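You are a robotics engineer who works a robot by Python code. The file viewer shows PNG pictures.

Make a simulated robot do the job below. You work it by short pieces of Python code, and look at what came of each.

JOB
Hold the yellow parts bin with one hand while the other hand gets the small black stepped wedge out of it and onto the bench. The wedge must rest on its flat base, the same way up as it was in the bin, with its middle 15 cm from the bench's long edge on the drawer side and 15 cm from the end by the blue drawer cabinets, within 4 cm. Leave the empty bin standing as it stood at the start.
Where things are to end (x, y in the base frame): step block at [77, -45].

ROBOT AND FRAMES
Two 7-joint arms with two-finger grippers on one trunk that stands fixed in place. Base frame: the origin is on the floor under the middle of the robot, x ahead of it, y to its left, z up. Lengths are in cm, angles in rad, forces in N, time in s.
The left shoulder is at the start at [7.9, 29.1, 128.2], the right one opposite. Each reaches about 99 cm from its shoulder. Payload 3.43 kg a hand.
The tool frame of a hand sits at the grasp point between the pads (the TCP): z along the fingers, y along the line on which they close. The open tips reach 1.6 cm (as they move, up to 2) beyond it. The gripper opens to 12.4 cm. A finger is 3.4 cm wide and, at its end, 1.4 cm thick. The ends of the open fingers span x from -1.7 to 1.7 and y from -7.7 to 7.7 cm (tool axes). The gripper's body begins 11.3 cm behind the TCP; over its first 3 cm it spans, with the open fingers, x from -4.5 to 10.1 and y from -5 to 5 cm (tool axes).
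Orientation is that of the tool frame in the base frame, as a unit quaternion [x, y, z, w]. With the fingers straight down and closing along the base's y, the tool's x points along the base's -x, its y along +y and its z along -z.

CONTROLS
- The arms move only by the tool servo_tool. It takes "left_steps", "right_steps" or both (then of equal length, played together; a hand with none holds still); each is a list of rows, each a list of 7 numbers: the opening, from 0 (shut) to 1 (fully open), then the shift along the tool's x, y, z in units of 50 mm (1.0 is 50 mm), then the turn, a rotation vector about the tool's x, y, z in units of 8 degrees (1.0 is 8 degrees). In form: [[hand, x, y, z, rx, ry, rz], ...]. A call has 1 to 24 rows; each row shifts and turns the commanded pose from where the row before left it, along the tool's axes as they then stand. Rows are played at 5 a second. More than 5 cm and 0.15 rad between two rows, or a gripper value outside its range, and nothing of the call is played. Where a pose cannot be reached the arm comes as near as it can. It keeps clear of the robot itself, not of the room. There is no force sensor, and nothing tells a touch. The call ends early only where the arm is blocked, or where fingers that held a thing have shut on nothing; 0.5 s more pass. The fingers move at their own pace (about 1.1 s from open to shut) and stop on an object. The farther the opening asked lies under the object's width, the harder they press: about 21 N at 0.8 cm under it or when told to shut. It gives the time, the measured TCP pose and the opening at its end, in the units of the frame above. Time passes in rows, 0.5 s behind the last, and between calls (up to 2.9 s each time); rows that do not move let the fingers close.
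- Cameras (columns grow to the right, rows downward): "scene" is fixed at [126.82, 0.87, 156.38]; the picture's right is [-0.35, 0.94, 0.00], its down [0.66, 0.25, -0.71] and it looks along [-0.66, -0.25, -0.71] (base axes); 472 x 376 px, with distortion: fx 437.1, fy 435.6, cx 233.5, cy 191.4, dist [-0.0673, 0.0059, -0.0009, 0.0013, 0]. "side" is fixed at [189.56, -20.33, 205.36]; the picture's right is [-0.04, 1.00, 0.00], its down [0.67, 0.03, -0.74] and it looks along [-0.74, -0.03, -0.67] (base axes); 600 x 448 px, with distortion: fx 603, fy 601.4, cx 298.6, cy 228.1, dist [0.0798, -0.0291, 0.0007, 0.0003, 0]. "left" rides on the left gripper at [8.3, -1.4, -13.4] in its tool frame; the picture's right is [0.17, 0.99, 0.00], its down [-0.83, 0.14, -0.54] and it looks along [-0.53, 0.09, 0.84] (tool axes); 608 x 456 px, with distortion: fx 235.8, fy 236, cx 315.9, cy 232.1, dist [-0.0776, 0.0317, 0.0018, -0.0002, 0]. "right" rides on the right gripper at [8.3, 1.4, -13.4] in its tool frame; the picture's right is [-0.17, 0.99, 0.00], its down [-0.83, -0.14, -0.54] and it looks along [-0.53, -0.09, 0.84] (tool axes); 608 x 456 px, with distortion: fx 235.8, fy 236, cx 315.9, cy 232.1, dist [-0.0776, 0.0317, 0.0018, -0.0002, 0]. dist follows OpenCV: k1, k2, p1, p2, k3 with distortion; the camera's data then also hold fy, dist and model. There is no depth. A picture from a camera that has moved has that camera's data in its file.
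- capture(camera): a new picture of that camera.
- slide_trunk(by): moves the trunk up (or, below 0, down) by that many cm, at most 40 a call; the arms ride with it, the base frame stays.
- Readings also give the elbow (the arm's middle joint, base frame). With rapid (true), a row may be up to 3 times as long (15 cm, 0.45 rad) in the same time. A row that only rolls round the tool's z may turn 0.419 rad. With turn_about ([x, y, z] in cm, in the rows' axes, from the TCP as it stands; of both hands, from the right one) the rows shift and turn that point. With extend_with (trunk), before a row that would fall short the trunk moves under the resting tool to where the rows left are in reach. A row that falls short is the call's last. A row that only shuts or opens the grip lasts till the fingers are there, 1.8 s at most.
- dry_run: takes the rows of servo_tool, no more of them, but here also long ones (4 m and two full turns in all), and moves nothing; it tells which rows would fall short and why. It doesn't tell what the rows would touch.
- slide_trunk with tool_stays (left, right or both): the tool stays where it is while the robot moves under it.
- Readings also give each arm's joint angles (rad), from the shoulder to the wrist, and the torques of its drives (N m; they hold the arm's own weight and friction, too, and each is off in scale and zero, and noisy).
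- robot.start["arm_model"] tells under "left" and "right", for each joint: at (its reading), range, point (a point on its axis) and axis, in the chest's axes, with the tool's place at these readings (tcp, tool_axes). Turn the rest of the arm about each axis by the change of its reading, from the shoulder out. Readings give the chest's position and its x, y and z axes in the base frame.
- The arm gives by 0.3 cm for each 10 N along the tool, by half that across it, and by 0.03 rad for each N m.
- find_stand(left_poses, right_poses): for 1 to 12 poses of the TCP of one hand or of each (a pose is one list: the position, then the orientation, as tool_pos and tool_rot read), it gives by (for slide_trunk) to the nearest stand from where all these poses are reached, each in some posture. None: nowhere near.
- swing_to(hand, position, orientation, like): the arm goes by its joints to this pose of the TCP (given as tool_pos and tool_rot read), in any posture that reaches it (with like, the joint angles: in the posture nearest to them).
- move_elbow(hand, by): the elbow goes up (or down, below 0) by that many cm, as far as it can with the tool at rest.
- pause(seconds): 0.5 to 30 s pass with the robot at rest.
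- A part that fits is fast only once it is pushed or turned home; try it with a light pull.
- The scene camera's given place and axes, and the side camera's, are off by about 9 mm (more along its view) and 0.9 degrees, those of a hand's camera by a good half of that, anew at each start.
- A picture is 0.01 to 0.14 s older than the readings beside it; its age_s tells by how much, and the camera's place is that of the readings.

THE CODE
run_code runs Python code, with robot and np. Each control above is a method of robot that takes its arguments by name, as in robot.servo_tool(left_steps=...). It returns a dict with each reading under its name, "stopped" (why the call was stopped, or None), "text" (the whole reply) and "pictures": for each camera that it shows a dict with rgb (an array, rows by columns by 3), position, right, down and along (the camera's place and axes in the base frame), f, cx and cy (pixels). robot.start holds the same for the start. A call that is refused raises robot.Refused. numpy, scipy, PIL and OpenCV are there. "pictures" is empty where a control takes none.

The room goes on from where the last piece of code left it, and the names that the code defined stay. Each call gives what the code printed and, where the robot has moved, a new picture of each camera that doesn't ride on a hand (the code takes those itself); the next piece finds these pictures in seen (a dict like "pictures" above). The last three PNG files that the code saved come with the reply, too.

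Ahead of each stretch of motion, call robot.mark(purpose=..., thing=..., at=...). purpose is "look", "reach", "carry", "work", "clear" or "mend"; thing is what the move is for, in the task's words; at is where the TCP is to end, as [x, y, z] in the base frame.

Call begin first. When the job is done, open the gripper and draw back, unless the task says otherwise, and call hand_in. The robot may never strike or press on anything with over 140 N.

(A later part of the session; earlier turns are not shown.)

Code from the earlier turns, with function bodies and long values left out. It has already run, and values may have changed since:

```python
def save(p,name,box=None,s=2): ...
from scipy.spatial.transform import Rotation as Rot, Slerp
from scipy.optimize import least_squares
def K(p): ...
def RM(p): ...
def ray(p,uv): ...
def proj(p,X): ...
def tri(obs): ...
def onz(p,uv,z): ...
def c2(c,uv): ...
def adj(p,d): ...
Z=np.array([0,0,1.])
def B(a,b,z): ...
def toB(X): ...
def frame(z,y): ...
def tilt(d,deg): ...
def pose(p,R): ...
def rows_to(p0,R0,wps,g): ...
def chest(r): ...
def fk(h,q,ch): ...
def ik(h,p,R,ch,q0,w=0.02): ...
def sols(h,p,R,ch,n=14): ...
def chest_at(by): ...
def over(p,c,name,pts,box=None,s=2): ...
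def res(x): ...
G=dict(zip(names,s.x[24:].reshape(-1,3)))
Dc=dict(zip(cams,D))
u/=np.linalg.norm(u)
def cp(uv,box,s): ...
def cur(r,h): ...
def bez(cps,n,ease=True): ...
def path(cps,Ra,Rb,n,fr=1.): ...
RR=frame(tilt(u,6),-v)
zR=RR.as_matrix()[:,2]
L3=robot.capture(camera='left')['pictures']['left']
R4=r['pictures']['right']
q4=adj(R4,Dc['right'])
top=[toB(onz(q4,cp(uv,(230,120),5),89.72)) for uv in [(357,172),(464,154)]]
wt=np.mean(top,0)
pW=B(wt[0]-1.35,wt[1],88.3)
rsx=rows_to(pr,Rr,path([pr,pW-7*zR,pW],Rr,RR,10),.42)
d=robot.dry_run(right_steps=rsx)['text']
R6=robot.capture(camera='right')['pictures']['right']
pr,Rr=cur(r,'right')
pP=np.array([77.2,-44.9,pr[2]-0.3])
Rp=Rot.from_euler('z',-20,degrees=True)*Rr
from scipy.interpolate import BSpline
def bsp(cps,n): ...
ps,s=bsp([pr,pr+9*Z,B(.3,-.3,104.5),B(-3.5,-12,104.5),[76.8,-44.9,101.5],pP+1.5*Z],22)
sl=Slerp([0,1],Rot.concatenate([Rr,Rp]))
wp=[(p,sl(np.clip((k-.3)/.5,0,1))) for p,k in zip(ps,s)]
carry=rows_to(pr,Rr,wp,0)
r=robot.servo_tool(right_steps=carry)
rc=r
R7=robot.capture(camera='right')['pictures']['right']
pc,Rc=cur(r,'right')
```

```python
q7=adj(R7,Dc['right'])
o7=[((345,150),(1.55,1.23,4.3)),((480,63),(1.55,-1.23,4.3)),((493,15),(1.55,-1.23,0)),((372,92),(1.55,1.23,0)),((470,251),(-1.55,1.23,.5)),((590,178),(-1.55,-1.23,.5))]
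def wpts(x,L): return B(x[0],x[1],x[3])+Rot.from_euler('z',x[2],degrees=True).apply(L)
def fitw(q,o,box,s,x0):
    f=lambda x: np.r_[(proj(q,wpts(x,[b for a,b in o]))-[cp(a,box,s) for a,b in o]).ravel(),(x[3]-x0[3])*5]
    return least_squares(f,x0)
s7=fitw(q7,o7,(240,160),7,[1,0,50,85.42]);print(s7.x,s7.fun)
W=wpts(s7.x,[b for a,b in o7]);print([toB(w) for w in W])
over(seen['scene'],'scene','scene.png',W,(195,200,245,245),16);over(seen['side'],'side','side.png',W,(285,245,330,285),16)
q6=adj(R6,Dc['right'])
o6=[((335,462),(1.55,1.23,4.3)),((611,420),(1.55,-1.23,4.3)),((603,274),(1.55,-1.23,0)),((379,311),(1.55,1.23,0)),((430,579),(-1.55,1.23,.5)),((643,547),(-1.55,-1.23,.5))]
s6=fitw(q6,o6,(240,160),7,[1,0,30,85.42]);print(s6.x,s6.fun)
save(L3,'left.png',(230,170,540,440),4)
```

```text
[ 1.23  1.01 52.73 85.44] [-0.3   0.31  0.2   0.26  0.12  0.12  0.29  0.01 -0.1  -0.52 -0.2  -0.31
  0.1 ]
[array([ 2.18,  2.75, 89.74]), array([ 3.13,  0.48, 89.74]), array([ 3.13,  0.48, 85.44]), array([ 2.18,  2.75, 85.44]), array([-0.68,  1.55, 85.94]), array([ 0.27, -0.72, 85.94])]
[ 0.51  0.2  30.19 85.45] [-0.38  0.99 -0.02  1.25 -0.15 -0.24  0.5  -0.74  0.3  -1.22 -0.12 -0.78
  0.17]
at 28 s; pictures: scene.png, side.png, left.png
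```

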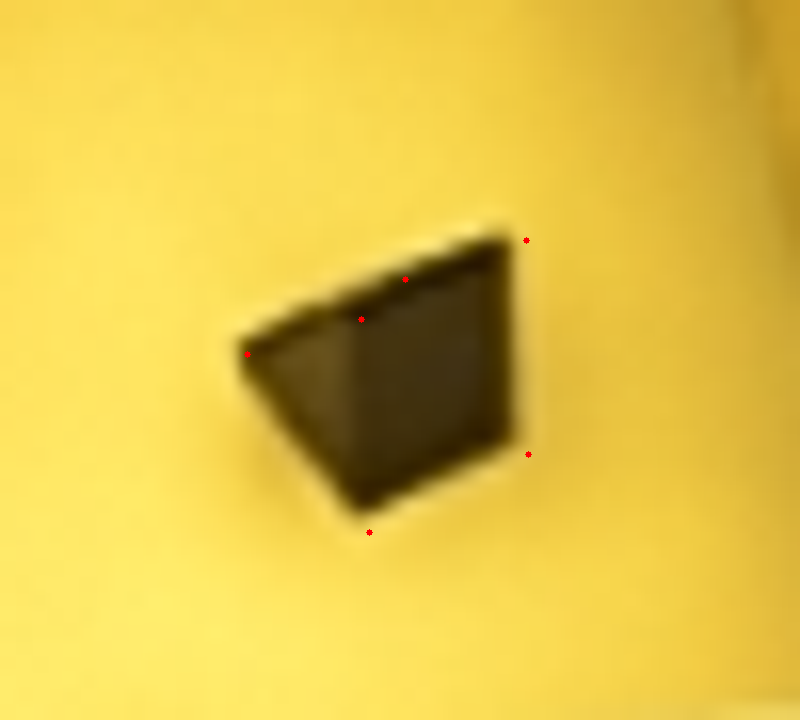

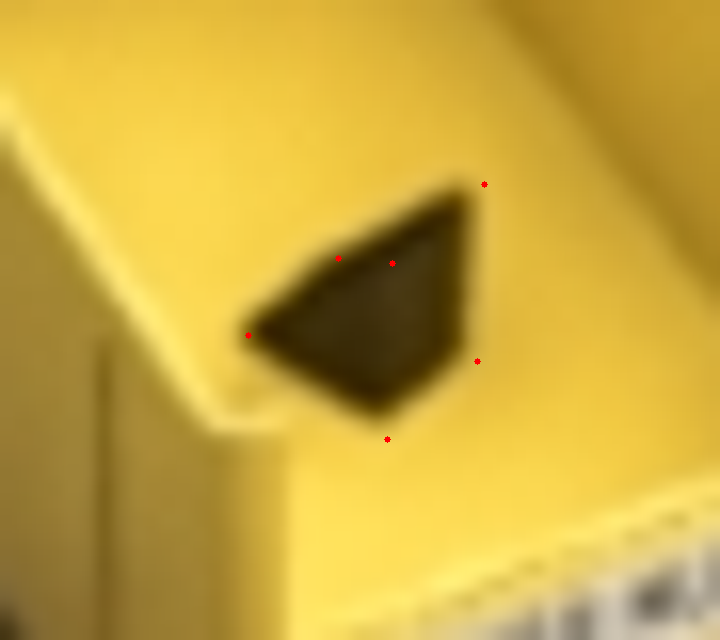

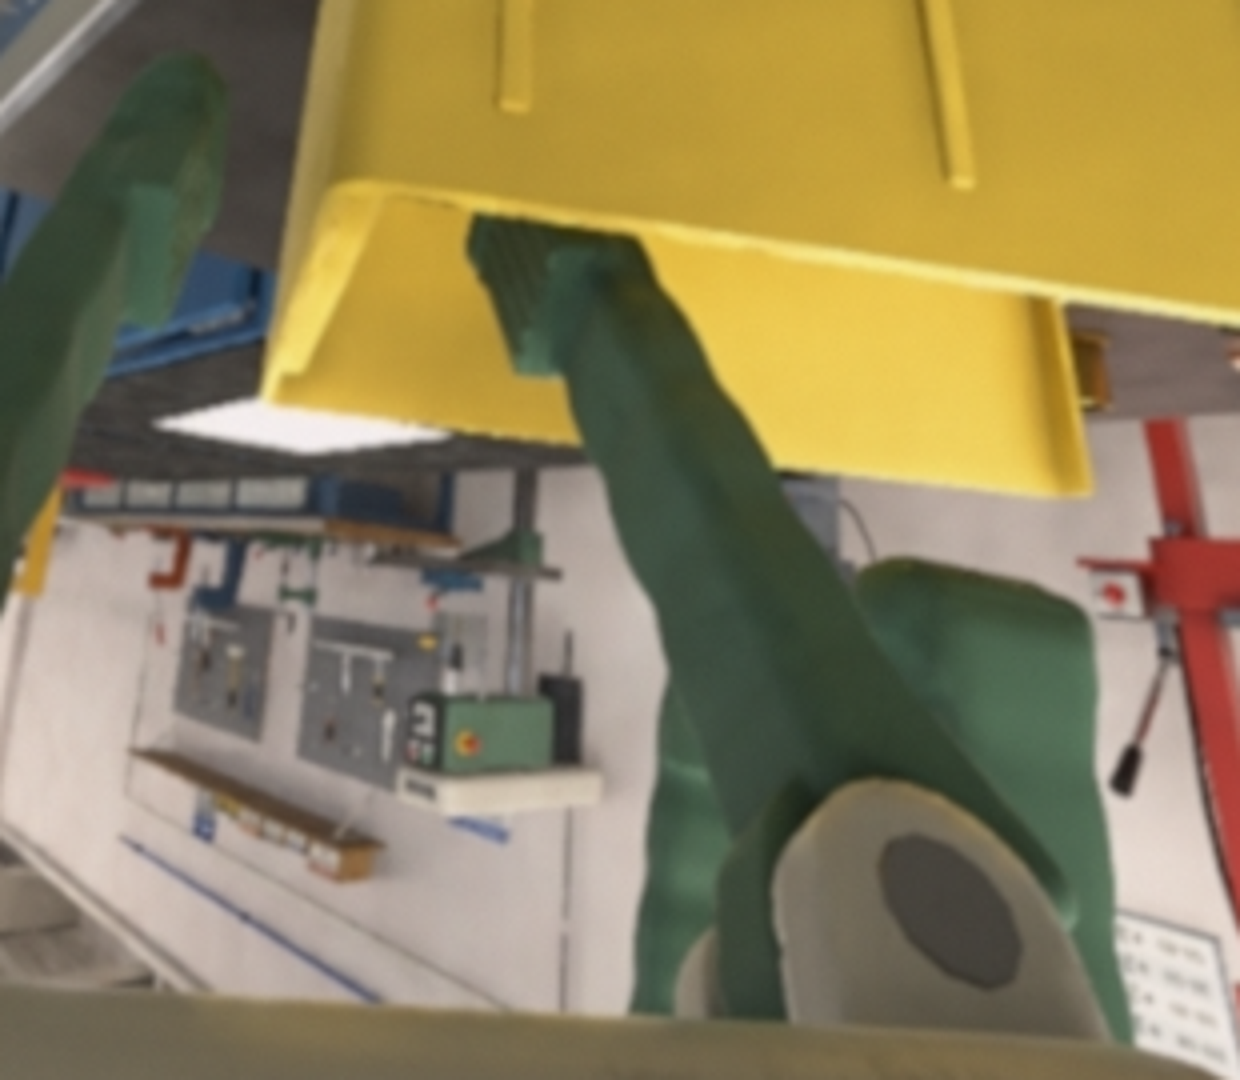

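```python
ya=np.radians(s7.x[2]);u2=np.array([np.cos(ya),np.sin(ya),0]);v2=np.cross(Z,u2)
RR2=frame(tilt(u2,5),-v2);z2=RR2.as_matrix()[:,2]
pW2=B(s7.x[0],s7.x[1],87.95)+0.05*u2
pr,Rr=cur(rc,'right')
rsx=rows_to(pr,Rr,path([pr,pW2-7*z2,pW2-4*z2,pW2],Rr,RR2,10,.65),.42)
d=robot.dry_run(right_steps=rsx)['text'];print(d)
if 'every row' in d:
    robot.mark(purpose='mend',thing='black stepped wedge',at=pW2.tolist())
    r=robot.servo_tool(right_steps=rsx);print(r['text']);print(toB(r['left_tool_pos']),toB(r['right_tool_pos']),toB(pW2));r8=r
    R8=robot.capture(camera='right')['pictures']['right'];over(R8,'right','right.png',W,(240,160,390,290),7)
    save(robot.capture(camera='scene')['pictures']['scene'],'scene.png',(170,170,270,280),8)
    save(robot.capture(camera='left')['pictures']['left'],'left.png')
```

```text
every row is in reach
time: 30.5
left_tool_pos: [61.8, -26.29, 95.86]
left_tool_rot: [0.479, 0.817, -0.159, 0.279]
left_grip_width: 0.32
left_joint angles: [2.166, -0.213, -1.463, 1.203, -1.044, -0.251, 1.834]
left_joint torques: [24.48, 0.76, 8.71, 2.61, 0.98, -0.15, 0.06]
left_elbow: [46.51, 17.92, 118.89]
right_tool_pos: [73.49, -21.67, 87.95]
right_tool_rot: [0.895, 0.444, 0.037, -0.019]
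right_grip_width: 5.24
right_joint angles: [2.433, 0.241, -2.19, 1.091, -1.094, 0.489, -1.588]
right_joint torques: [29.01, -0.72, 10.9, -4.05, 0.25, -0.34, 0.12]
right_elbow: [46.52, -35.47, 126.92]
right joints allow a turn about the tool's z of: [4.712, -1.571]
trunk travel left (down, up): [-33.8, 25.2]
chest position: [7.87, 0.05, 119.68]
chest axes: [[0.8301, 0.0, -0.5575], [0.0, 1.0, 0.0], [0.5575, 0.0, 0.8301]]
[-11.07   2.7   95.86] [ 1.36  0.86 87.95] [ 1.27  1.03 87.95]
at 31 s; pictures: scene, side, right.png, scene.png, left.png
```

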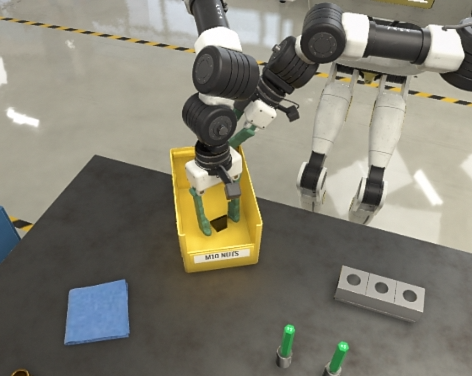

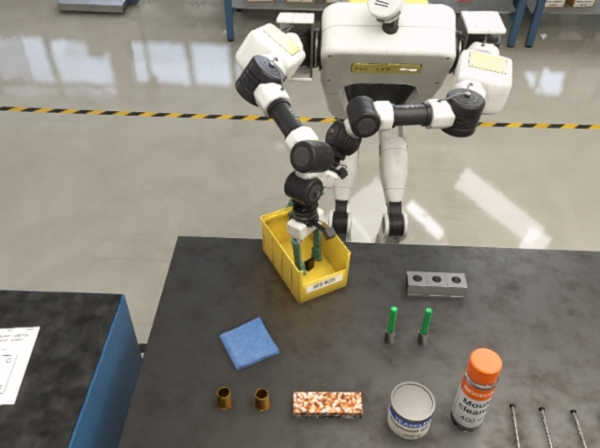

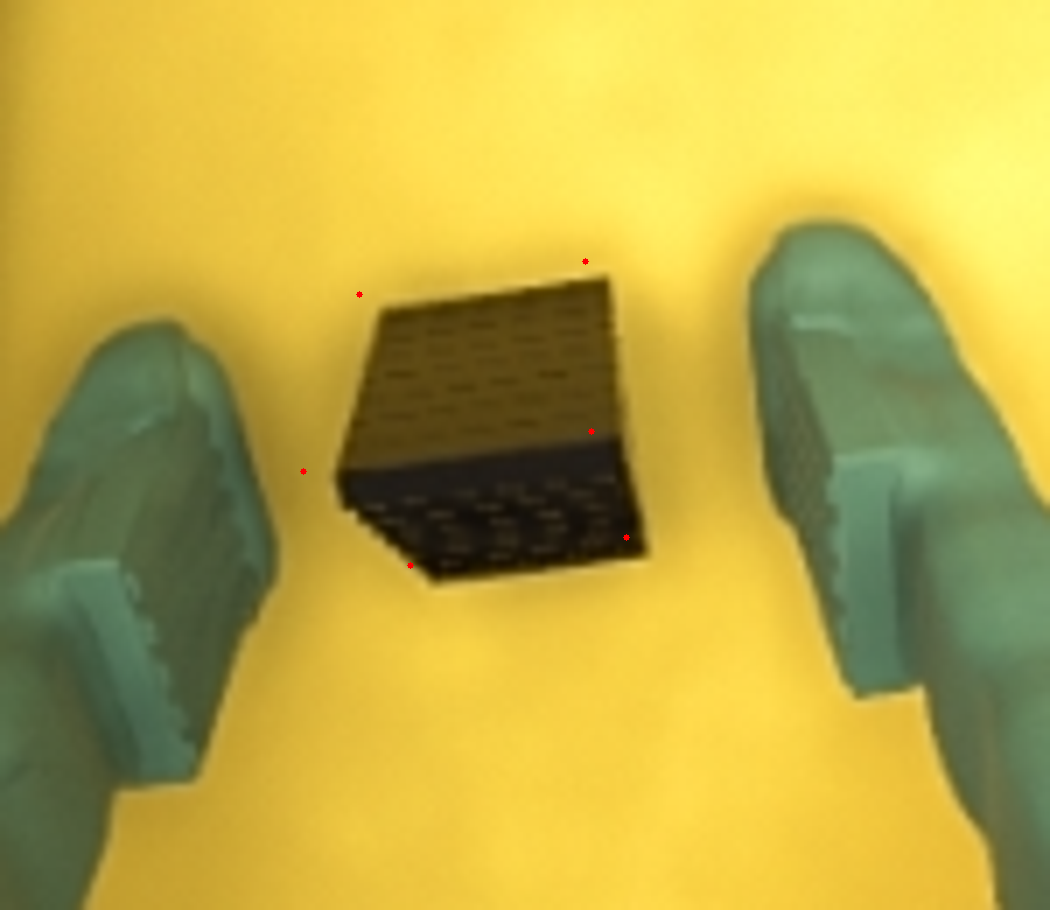

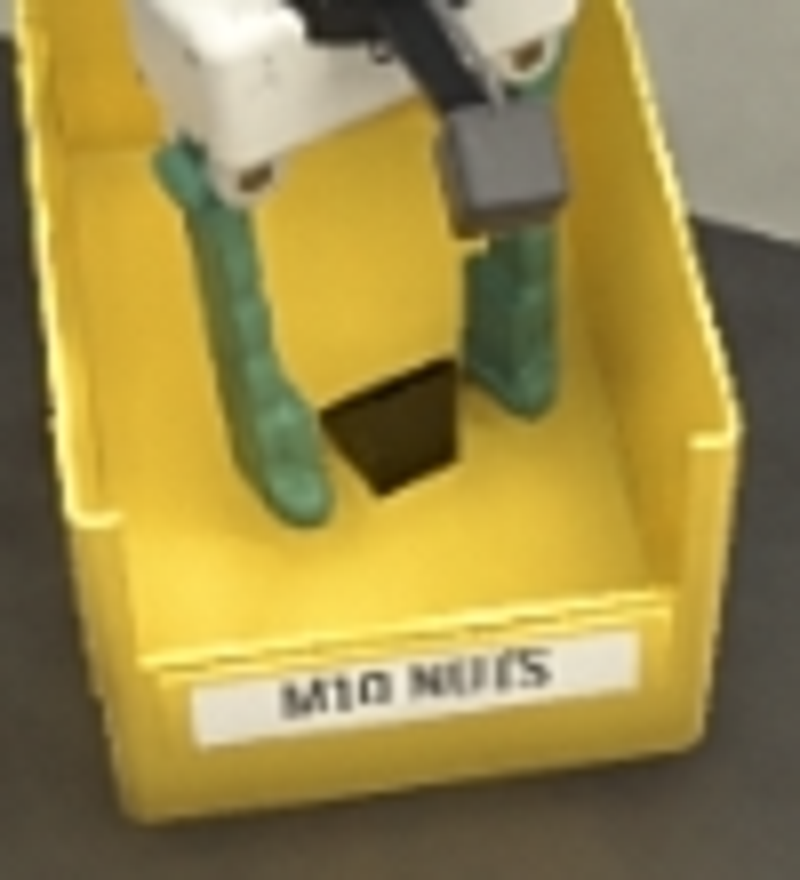

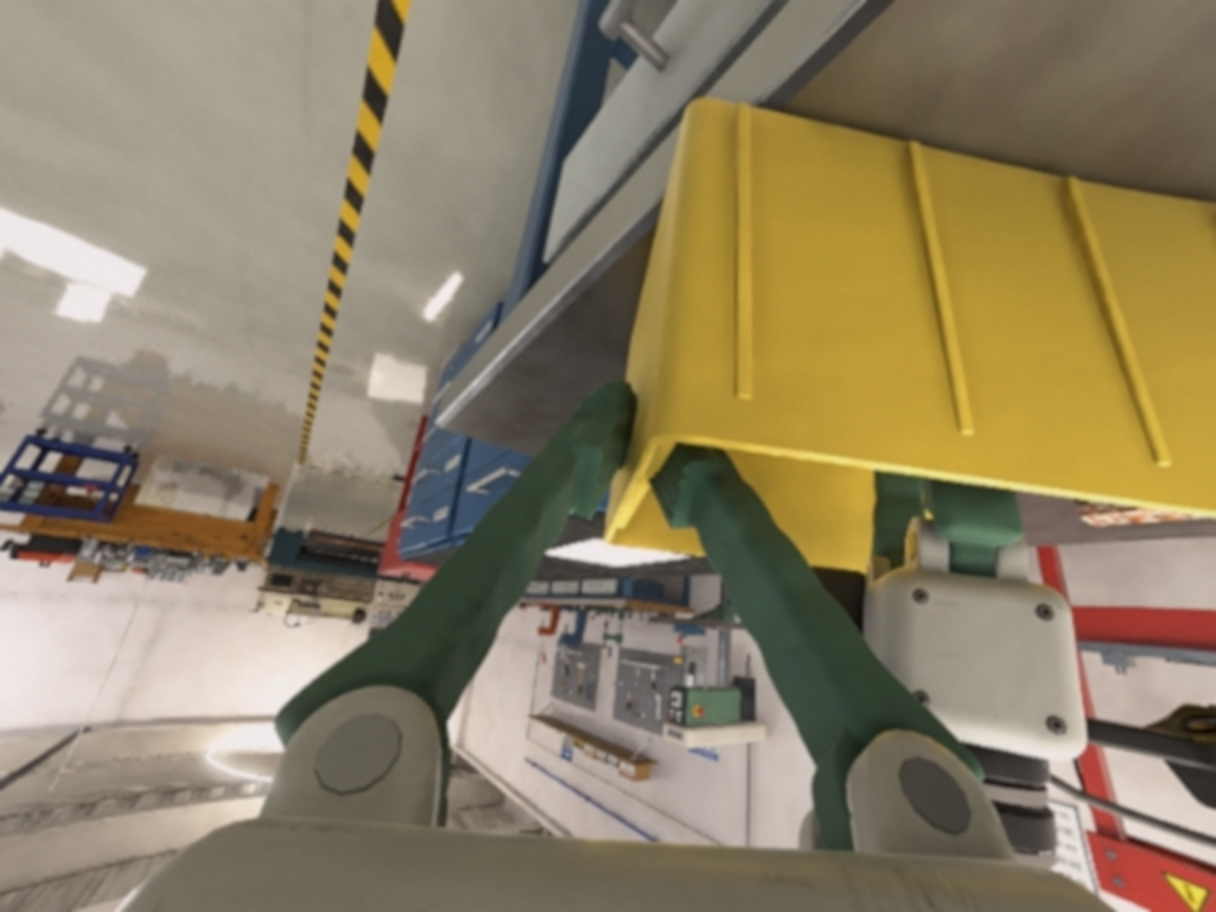

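```python
robot.mark(purpose='mend',thing='black stepped wedge',at=pW2.tolist())
rg=robot.servo_tool(right_steps=[[0,0,0,0,0,0,0]]);print(rg['right_grip_width'],rg['right_tool_pos'],rg['stopped'])
R9=robot.capture(camera='right')['pictures']['right'];save(R9,'right.png',(240,160,390,290),7)
pg,Rg=cur(rg,'right')
if 2.0<rg['right_grip_width']<2.7:
    robot.mark(purpose='carry',thing='black stepped wedge',at=(pg+1.8*Z).tolist())
    r=robot.servo_tool(right_steps=rows_to(pg,Rg,[(pg+h*Z,Rg) for h in (.3,.8,1.4,1.8)],0));print(r['text']);rl=r
    R10=robot.capture(camera='right')['pictures']['right'];save(R10,'right2.png',(240,160,390,290),7)
    save(robot.capture(camera='scene')['pictures']['scene'],'scene.png',(170,170,270,280),8)
```

```text
2.52 [73.49, -21.67, 87.94] None
time: 32.5
left_tool_pos: [61.81, -26.29, 95.86]
left_tool_rot: [0.479, 0.817, -0.159, 0.279]
left_grip_width: 0.32
left_joint angles: [2.166, -0.213, -1.463, 1.203, -1.044, -0.251, 1.834]
left_joint torques: [24.36, 0.81, 9.09, 1.62, 0.99, -0.16, 0.06]
left_elbow: [46.51, 17.92, 118.89]
right_tool_pos: [73.4, -21.37, 89.79]
right_tool_rot: [0.895, 0.444, 0.037, -0.02]
right_grip_width: 2.52
right_joint angles: [2.463, 0.243, -2.183, 1.1, -1.119, 0.506, -1.59]
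right_joint torques: [29.83, -1.19, 10.96, -4.69, 0.18, -0.11, 0.02]
right_elbow: [46.4, -35.8, 127.81]
right joints allow a turn about the tool's z of: [4.712, -1.571]
trunk travel left (down, up): [-33.8, 25.2]
chest position: [7.88, 0.04, 119.68]
chest axes: [[0.8301, 0.0, -0.5576], [0.0, 1.0, 0.0001], [0.5576, -0.0001, 0.8301]]
at 33 s; pictures: scene, side, right.png, right2.png, scene.png
```

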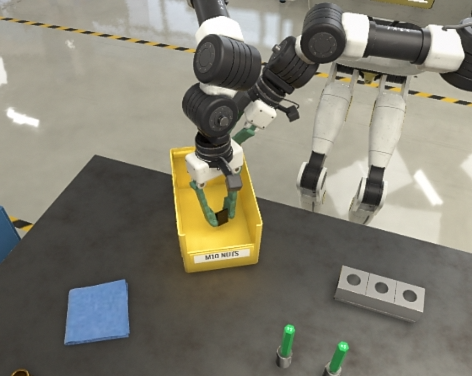

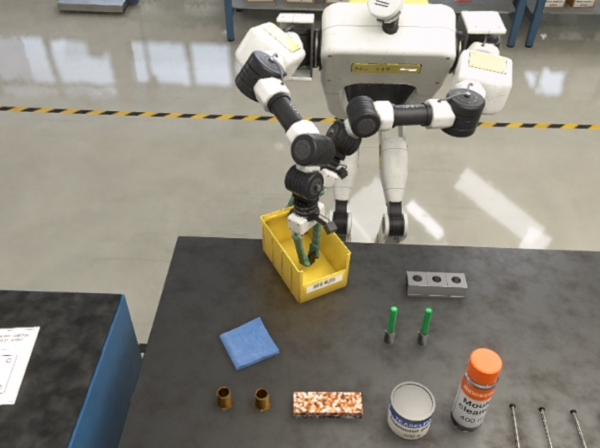

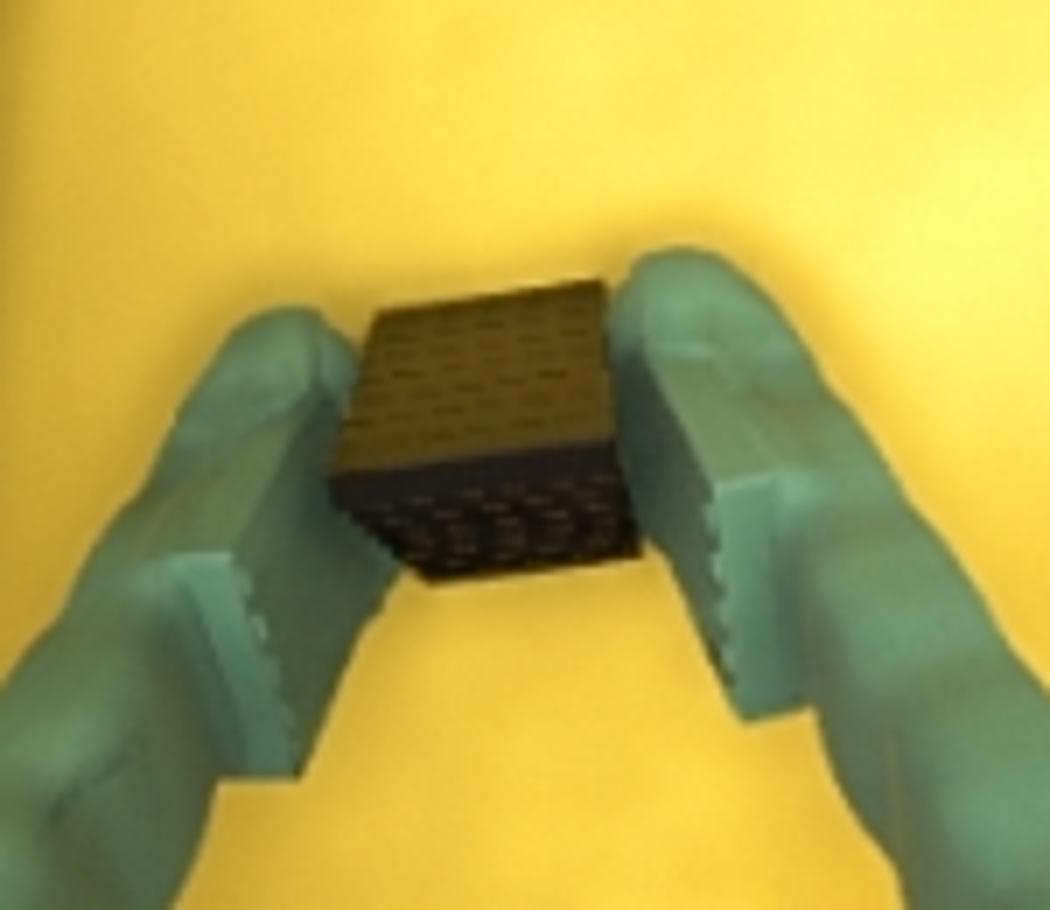

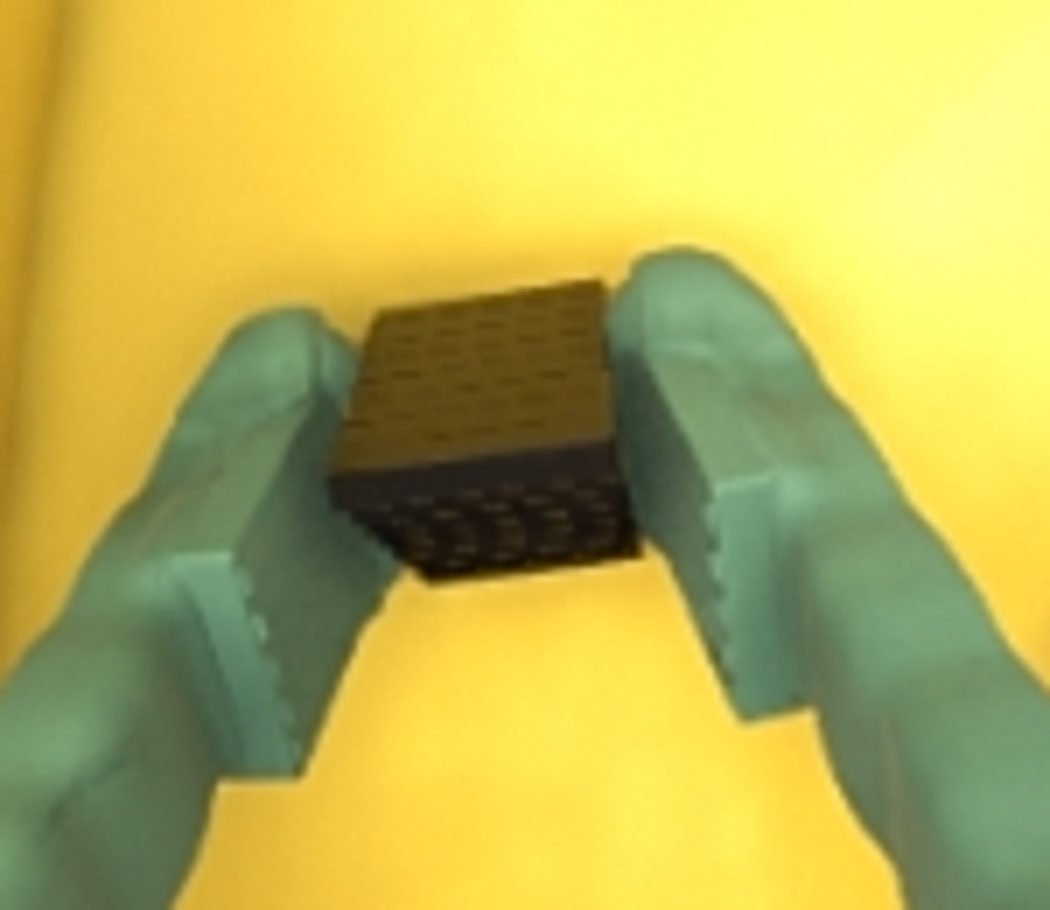

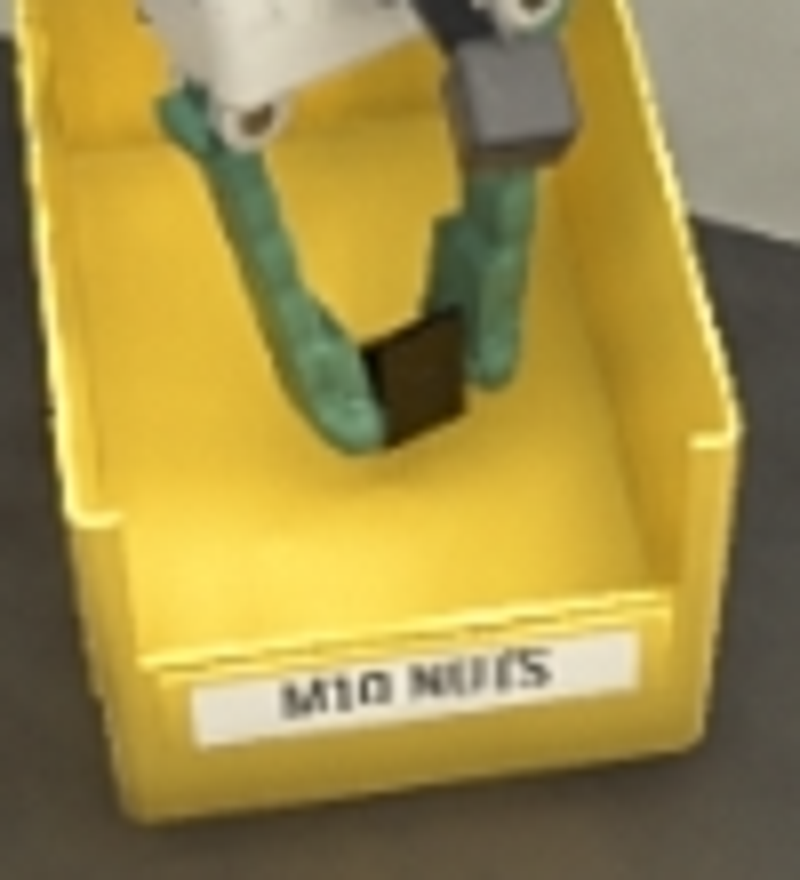

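```python
pr,Rr=cur(rl,'right')
pP=np.array([77.2,-44.9,pg[2]-0.3]);Rp=Rot.from_euler('z',-35,degrees=True)*Rg
ps,s=bsp([pr,pr+8*Z,B(.8,.6,103.3),B(-3.5,-12,103.3),[76.8,-44.9,101],pP+1.5*Z],24)
sl=Slerp([0,1],Rot.concatenate([Rr,Rp]))
wp=[(p,sl(np.clip((k-.25)/.6,0,1))) for p,k in zip(ps,s)]
carry=rows_to(pr,Rr,wp,0)
d=robot.dry_run(right_steps=carry)['text'];d2=robot.dry_run(right_steps=rows_to(pr,Rr,wp[1::2]+[(pP-.6*Z,Rp)],0))['text'];print(d,d2)
if 'every row' in d and 'every row' in d2:
    robot.mark(purpose='carry',thing='black stepped wedge',at=pP.tolist())
    r=robot.servo_tool(right_steps=carry);print(r['text']);rc=r
    R11=robot.capture(camera='right')['pictures']['right'];save(R11,'right.png',(240,160,390,290),7);over(R11,'right','right2.png',[G['corner'],G['H']+.75*u,G['E']+.75*u,[77,-45,85.1]])
    save(robot.capture(camera='scene')['pictures']['scene'],'scene.png',(70,130,170,240),8)
    pc,Rc=cur(r,'right');print('wedge up',(Rc*Rg.inv()).apply(Z)*57.3)
```

```text
every row is in reach every row is in reach
time: 37.8
left_tool_pos: [61.81, -26.29, 95.86]
left_tool_rot: [0.479, 0.817, -0.159, 0.279]
left_grip_width: 0.32
left_joint angles: [2.164, -0.213, -1.463, 1.203, -1.044, -0.251, 1.834]
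left_joint torques: [24.48, 0.3, 9.08, 1.83, 0.98, -0.15, 0.0]
left_elbow: [46.51, 17.92, 118.89]
right_tool_pos: [77.2, -45.25, 89.35]
right_tool_rot: [0.987, 0.154, 0.042, -0.006]
right_grip_width: 2.5
right_joint angles: [2.372, 0.386, -2.339, 0.639, -1.187, 0.661, -1.545]
right_joint torques: [31.21, -1.86, 7.13, -5.42, 0.14, -0.34, 0.08]
right_elbow: [45.46, -41.65, 123.88]
right joints allow a turn about the tool's z of: [4.887, -1.571]
trunk travel left (down, up): [-33.8, 25.2]
chest position: [7.89, 0.04, 119.68]
chest axes: [[0.8301, 0.0, -0.5576], [0.0, 1.0, 0.0001], [0.5576, -0.0001, 0.8301]]
wedge up [-0.13  0.09 57.3 ]
at 38 s; pictures: scene, side, right.png, right2.png, scene.png
```

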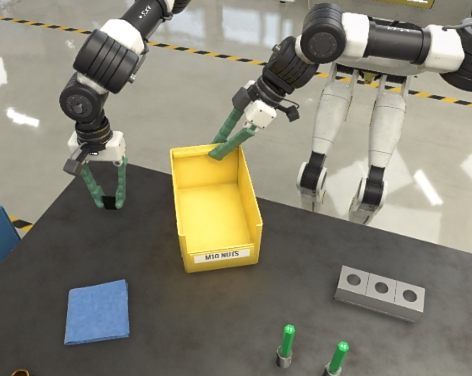

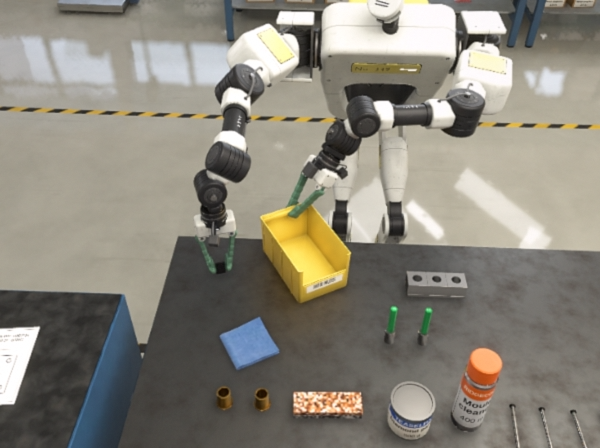

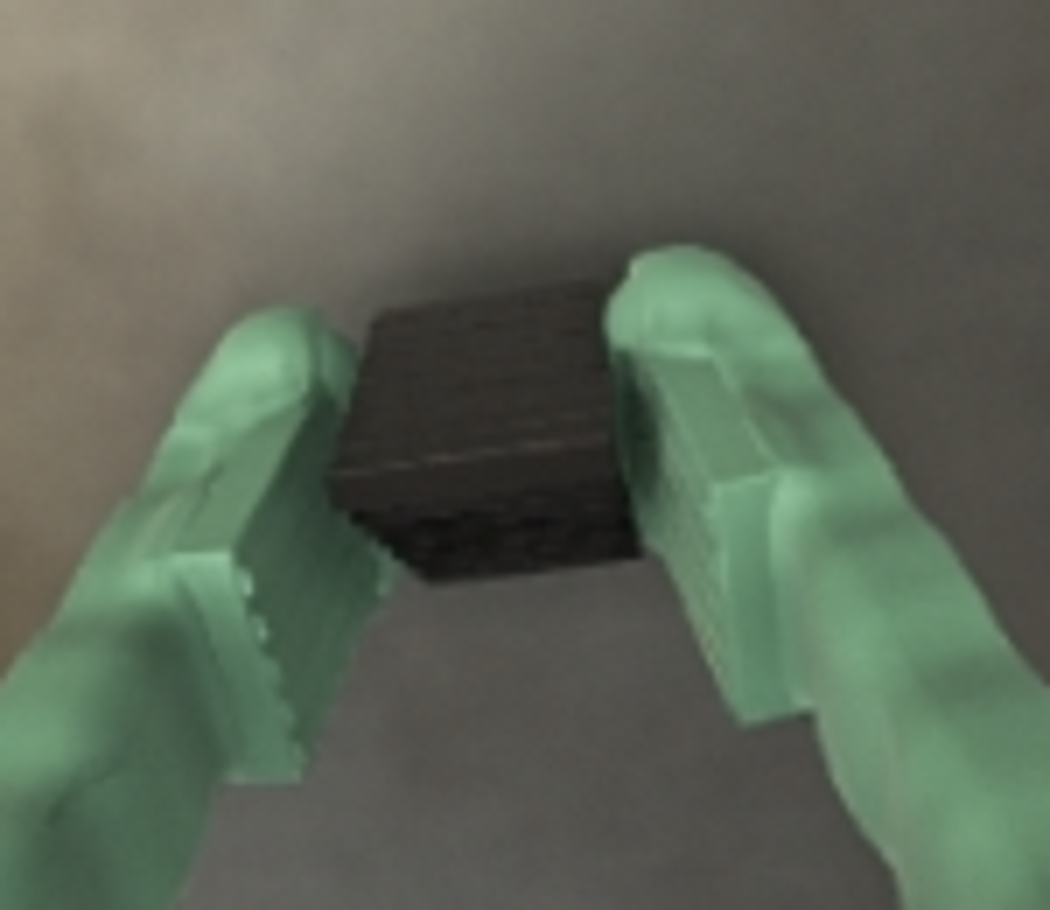

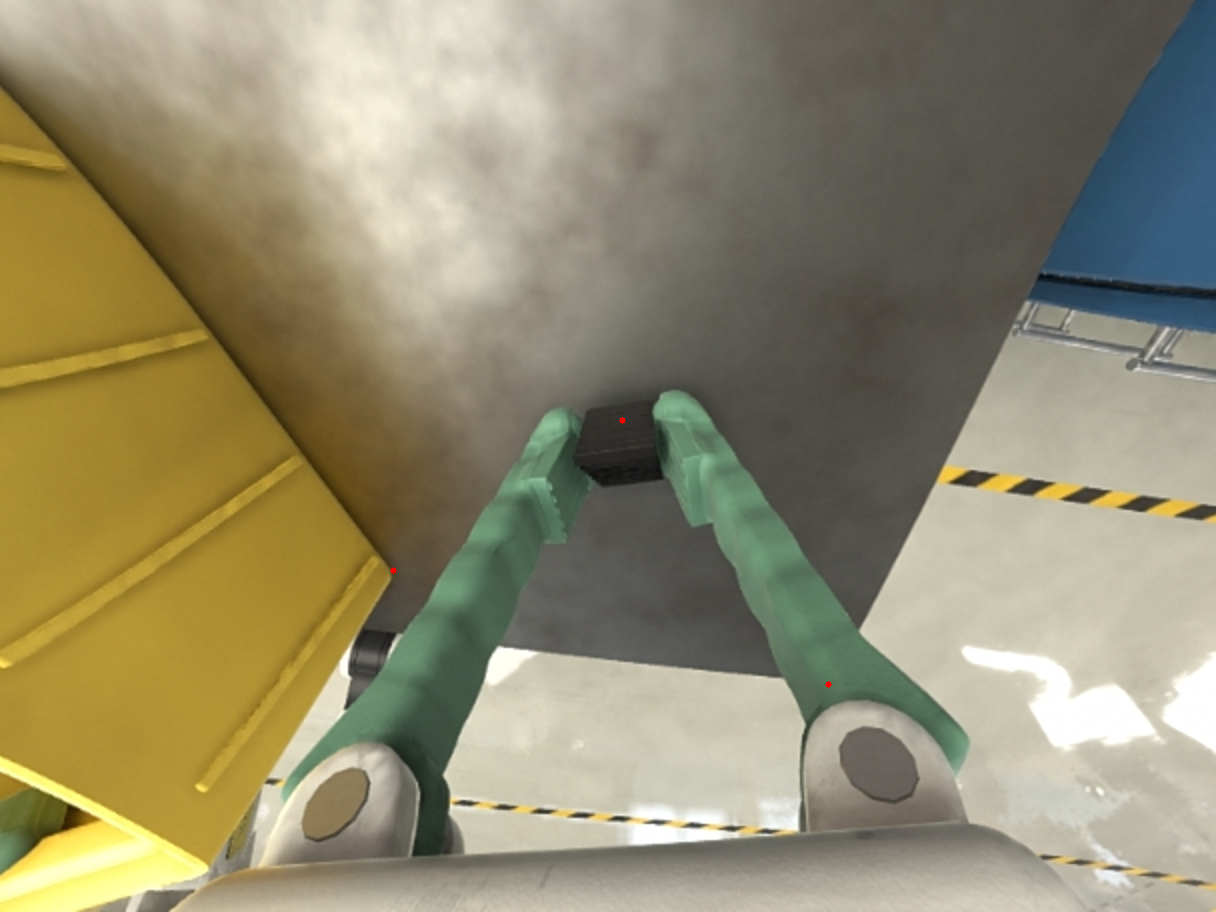

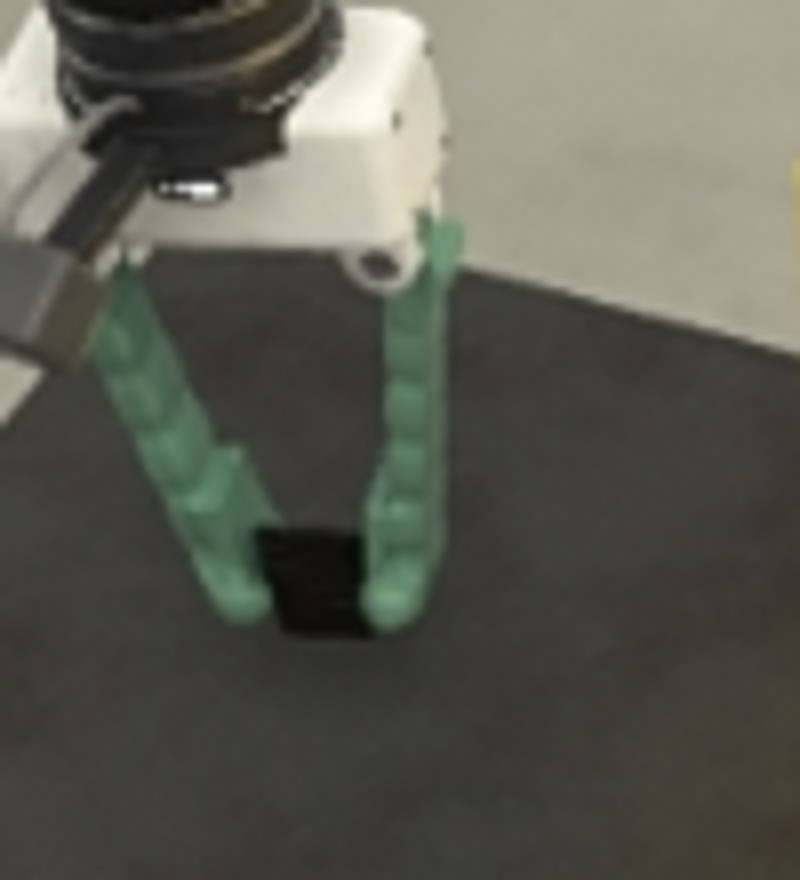

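```python
robot.mark(purpose='carry',thing='black stepped wedge',at=pP.tolist())
r=robot.servo_tool(right_steps=rows_to(pc,Rc,[(pc-h*Z,Rc) for h in (.55,1.1,1.5,1.78)],0));print(r['text']);rp=r
R12=robot.capture(camera='right')['pictures']['right'];save(R12,'right.png',(240,160,390,290),7)
save(robot.capture(camera='scene')['pictures']['scene'],'scene.png',(70,130,170,240),8)
```

```text
time: 38.8
left_tool_pos: [61.81, -26.29, 95.86]
left_tool_rot: [0.479, 0.817, -0.159, 0.279]
left_grip_width: 0.32
left_joint angles: [2.164, -0.213, -1.463, 1.203, -1.044, -0.253, 1.834]
left_joint torques: [23.87, 1.09, 8.67, 2.61, 1.37, -0.26, 0.03]
left_elbow: [46.51, 17.92, 118.89]
right_tool_pos: [77.23, -45.13, 87.58]
right_tool_rot: [0.987, 0.153, 0.041, -0.006]
right_grip_width: 2.5
right_joint angles: [2.34, 0.387, -2.327, 0.634, -1.162, 0.646, -1.532]
right_joint torques: [30.11, -2.28, 6.62, -5.52, 0.29, -0.28, 0.01]
right_elbow: [45.68, -41.65, 122.88]
right joints allow a turn about the tool's z of: [4.887, -1.571]
trunk travel left (down, up): [-33.8, 25.2]
chest position: [7.88, 0.03, 119.68]
chest axes: [[0.8301, 0.0001, -0.5576], [0.0, 1.0, 0.0002], [0.5576, -0.0001, 0.8301]]
at 39 s; pictures: scene, side, right.png, scene.png
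```

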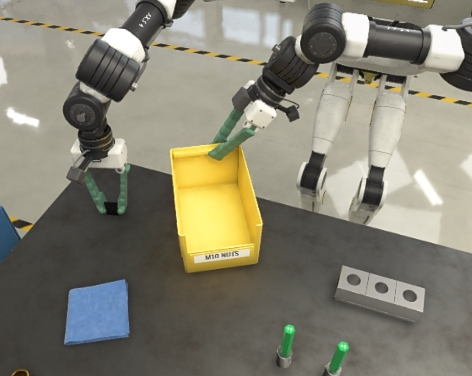

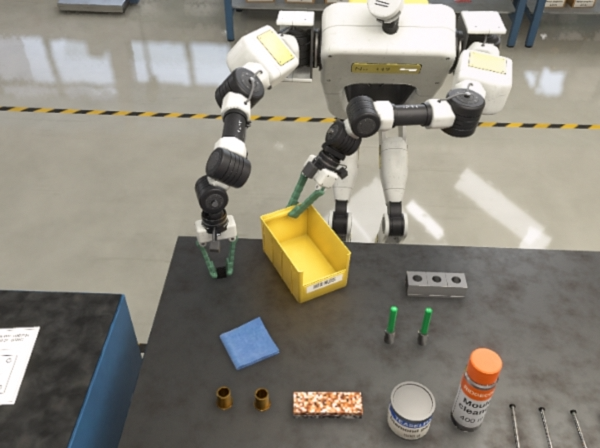

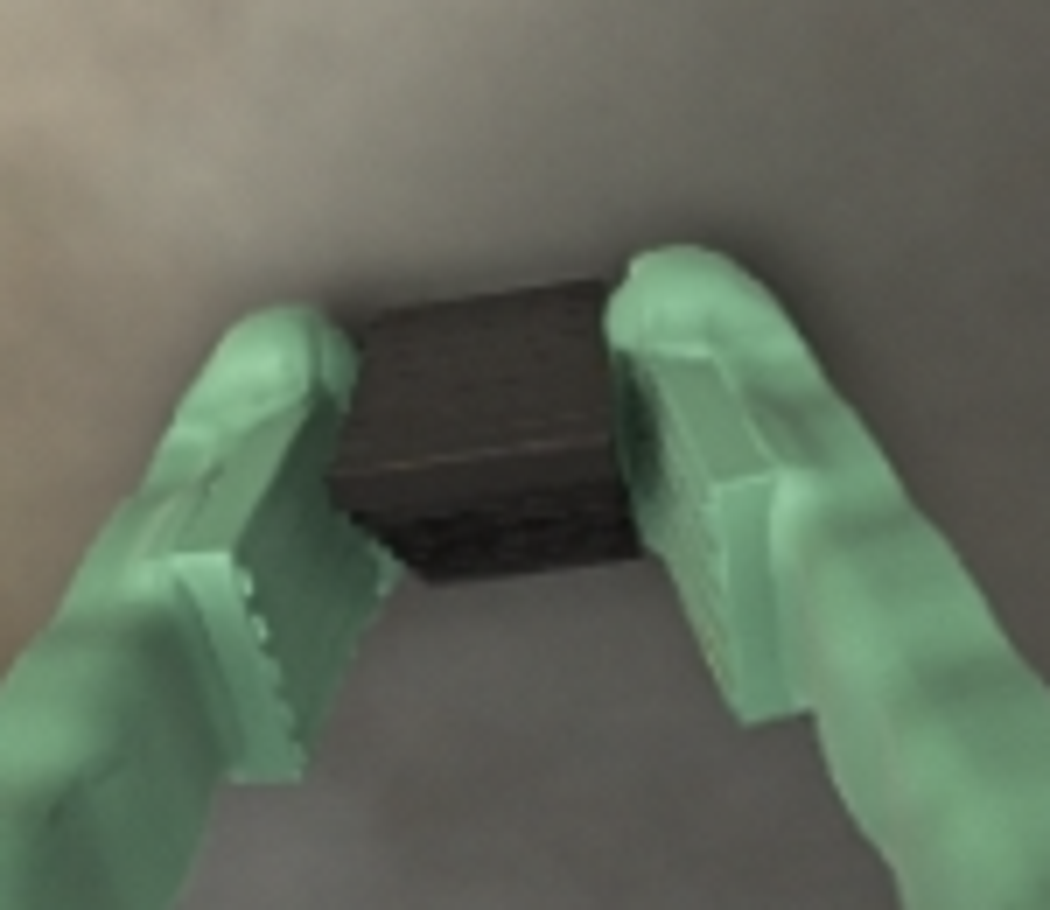

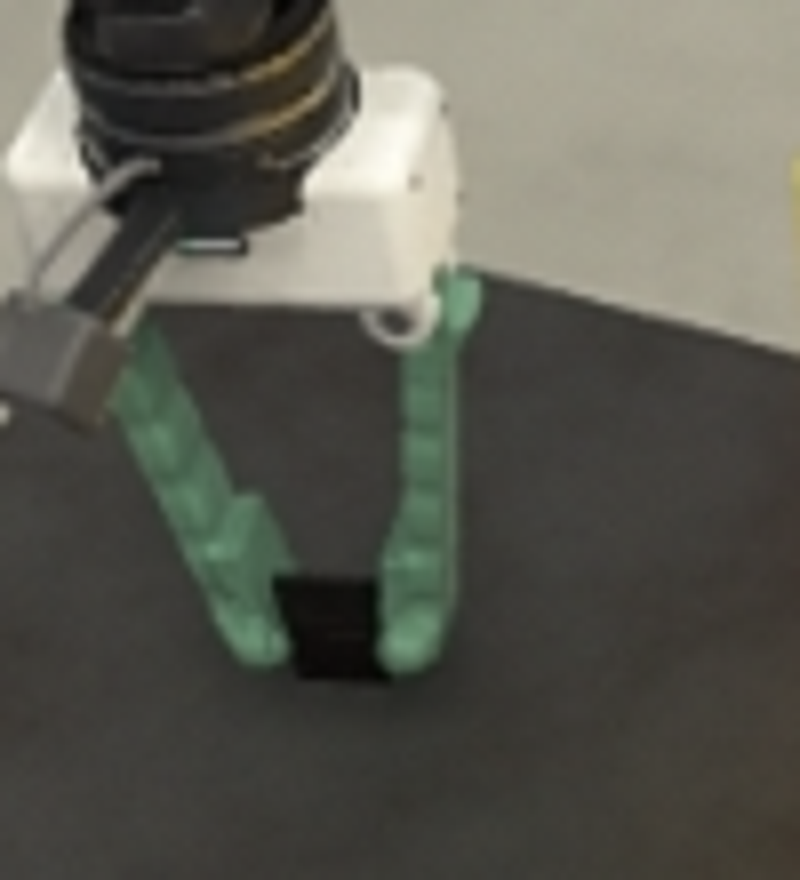

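```python
pr,Rr=cur(rp,'right');pE=np.array([70.5,-47,103.])
out=[[.45,0,0,0,0,0,0]]+rows_to(pr,Rr,path([pr,pr+9*Z,pE],Rr,Rr,8),[.6,.8,1,1,1,1,1,1])
d=robot.dry_run(right_steps=out)['text'];print(d)
if 'every row' in d:
    robot.mark(purpose='clear',thing='black stepped wedge',at=pE.tolist())
    r=robot.servo_tool(right_steps=out);print(r['text']);re=r
    R13=robot.capture(camera='right')['pictures']['right'];over(R13,'right','right.png',[G['corner'],[77,-45,85.1]])
    save(robot.capture(camera='scene')['pictures']['scene'],'scene.png',(70,140,170,240),8)
```

```text
every row is in reach
time: 41.5
left_tool_pos: [61.8, -26.28, 95.86]
left_tool_rot: [0.478, 0.817, -0.159, 0.281]
left_grip_width: 0.32
left_joint angles: [2.164, -0.213, -1.463, 1.203, -1.044, -0.253, 1.834]
left_joint torques: [23.78, 0.41, 9.18, 2.55, 1.35, -0.09, 0.09]
left_elbow: [46.51, 17.92, 118.89]
right_tool_pos: [70.24, -46.87, 102.96]
right_tool_rot: [0.987, 0.154, 0.043, -0.006]
right_grip_width: 12.41
right_joint angles: [2.7, 0.606, -2.234, 1.056, -1.407, 0.534, -1.508]
right_joint torques: [24.8, -6.44, 10.39, -4.07, 0.14, -0.18, 0.04]
right_elbow: [39.12, -48.92, 133.82]
right joints allow a turn about the tool's z of: [4.538, -1.571]
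trunk travel left (down, up): [-33.8, 25.2]
chest position: [7.86, 0.04, 119.68]
chest axes: [[0.8302, 0.0, -0.5574], [0.0, 1.0, 0.0001], [0.5574, -0.0001, 0.8302]]
at 41 s; pictures: scene, side, right.png, scene.png
```

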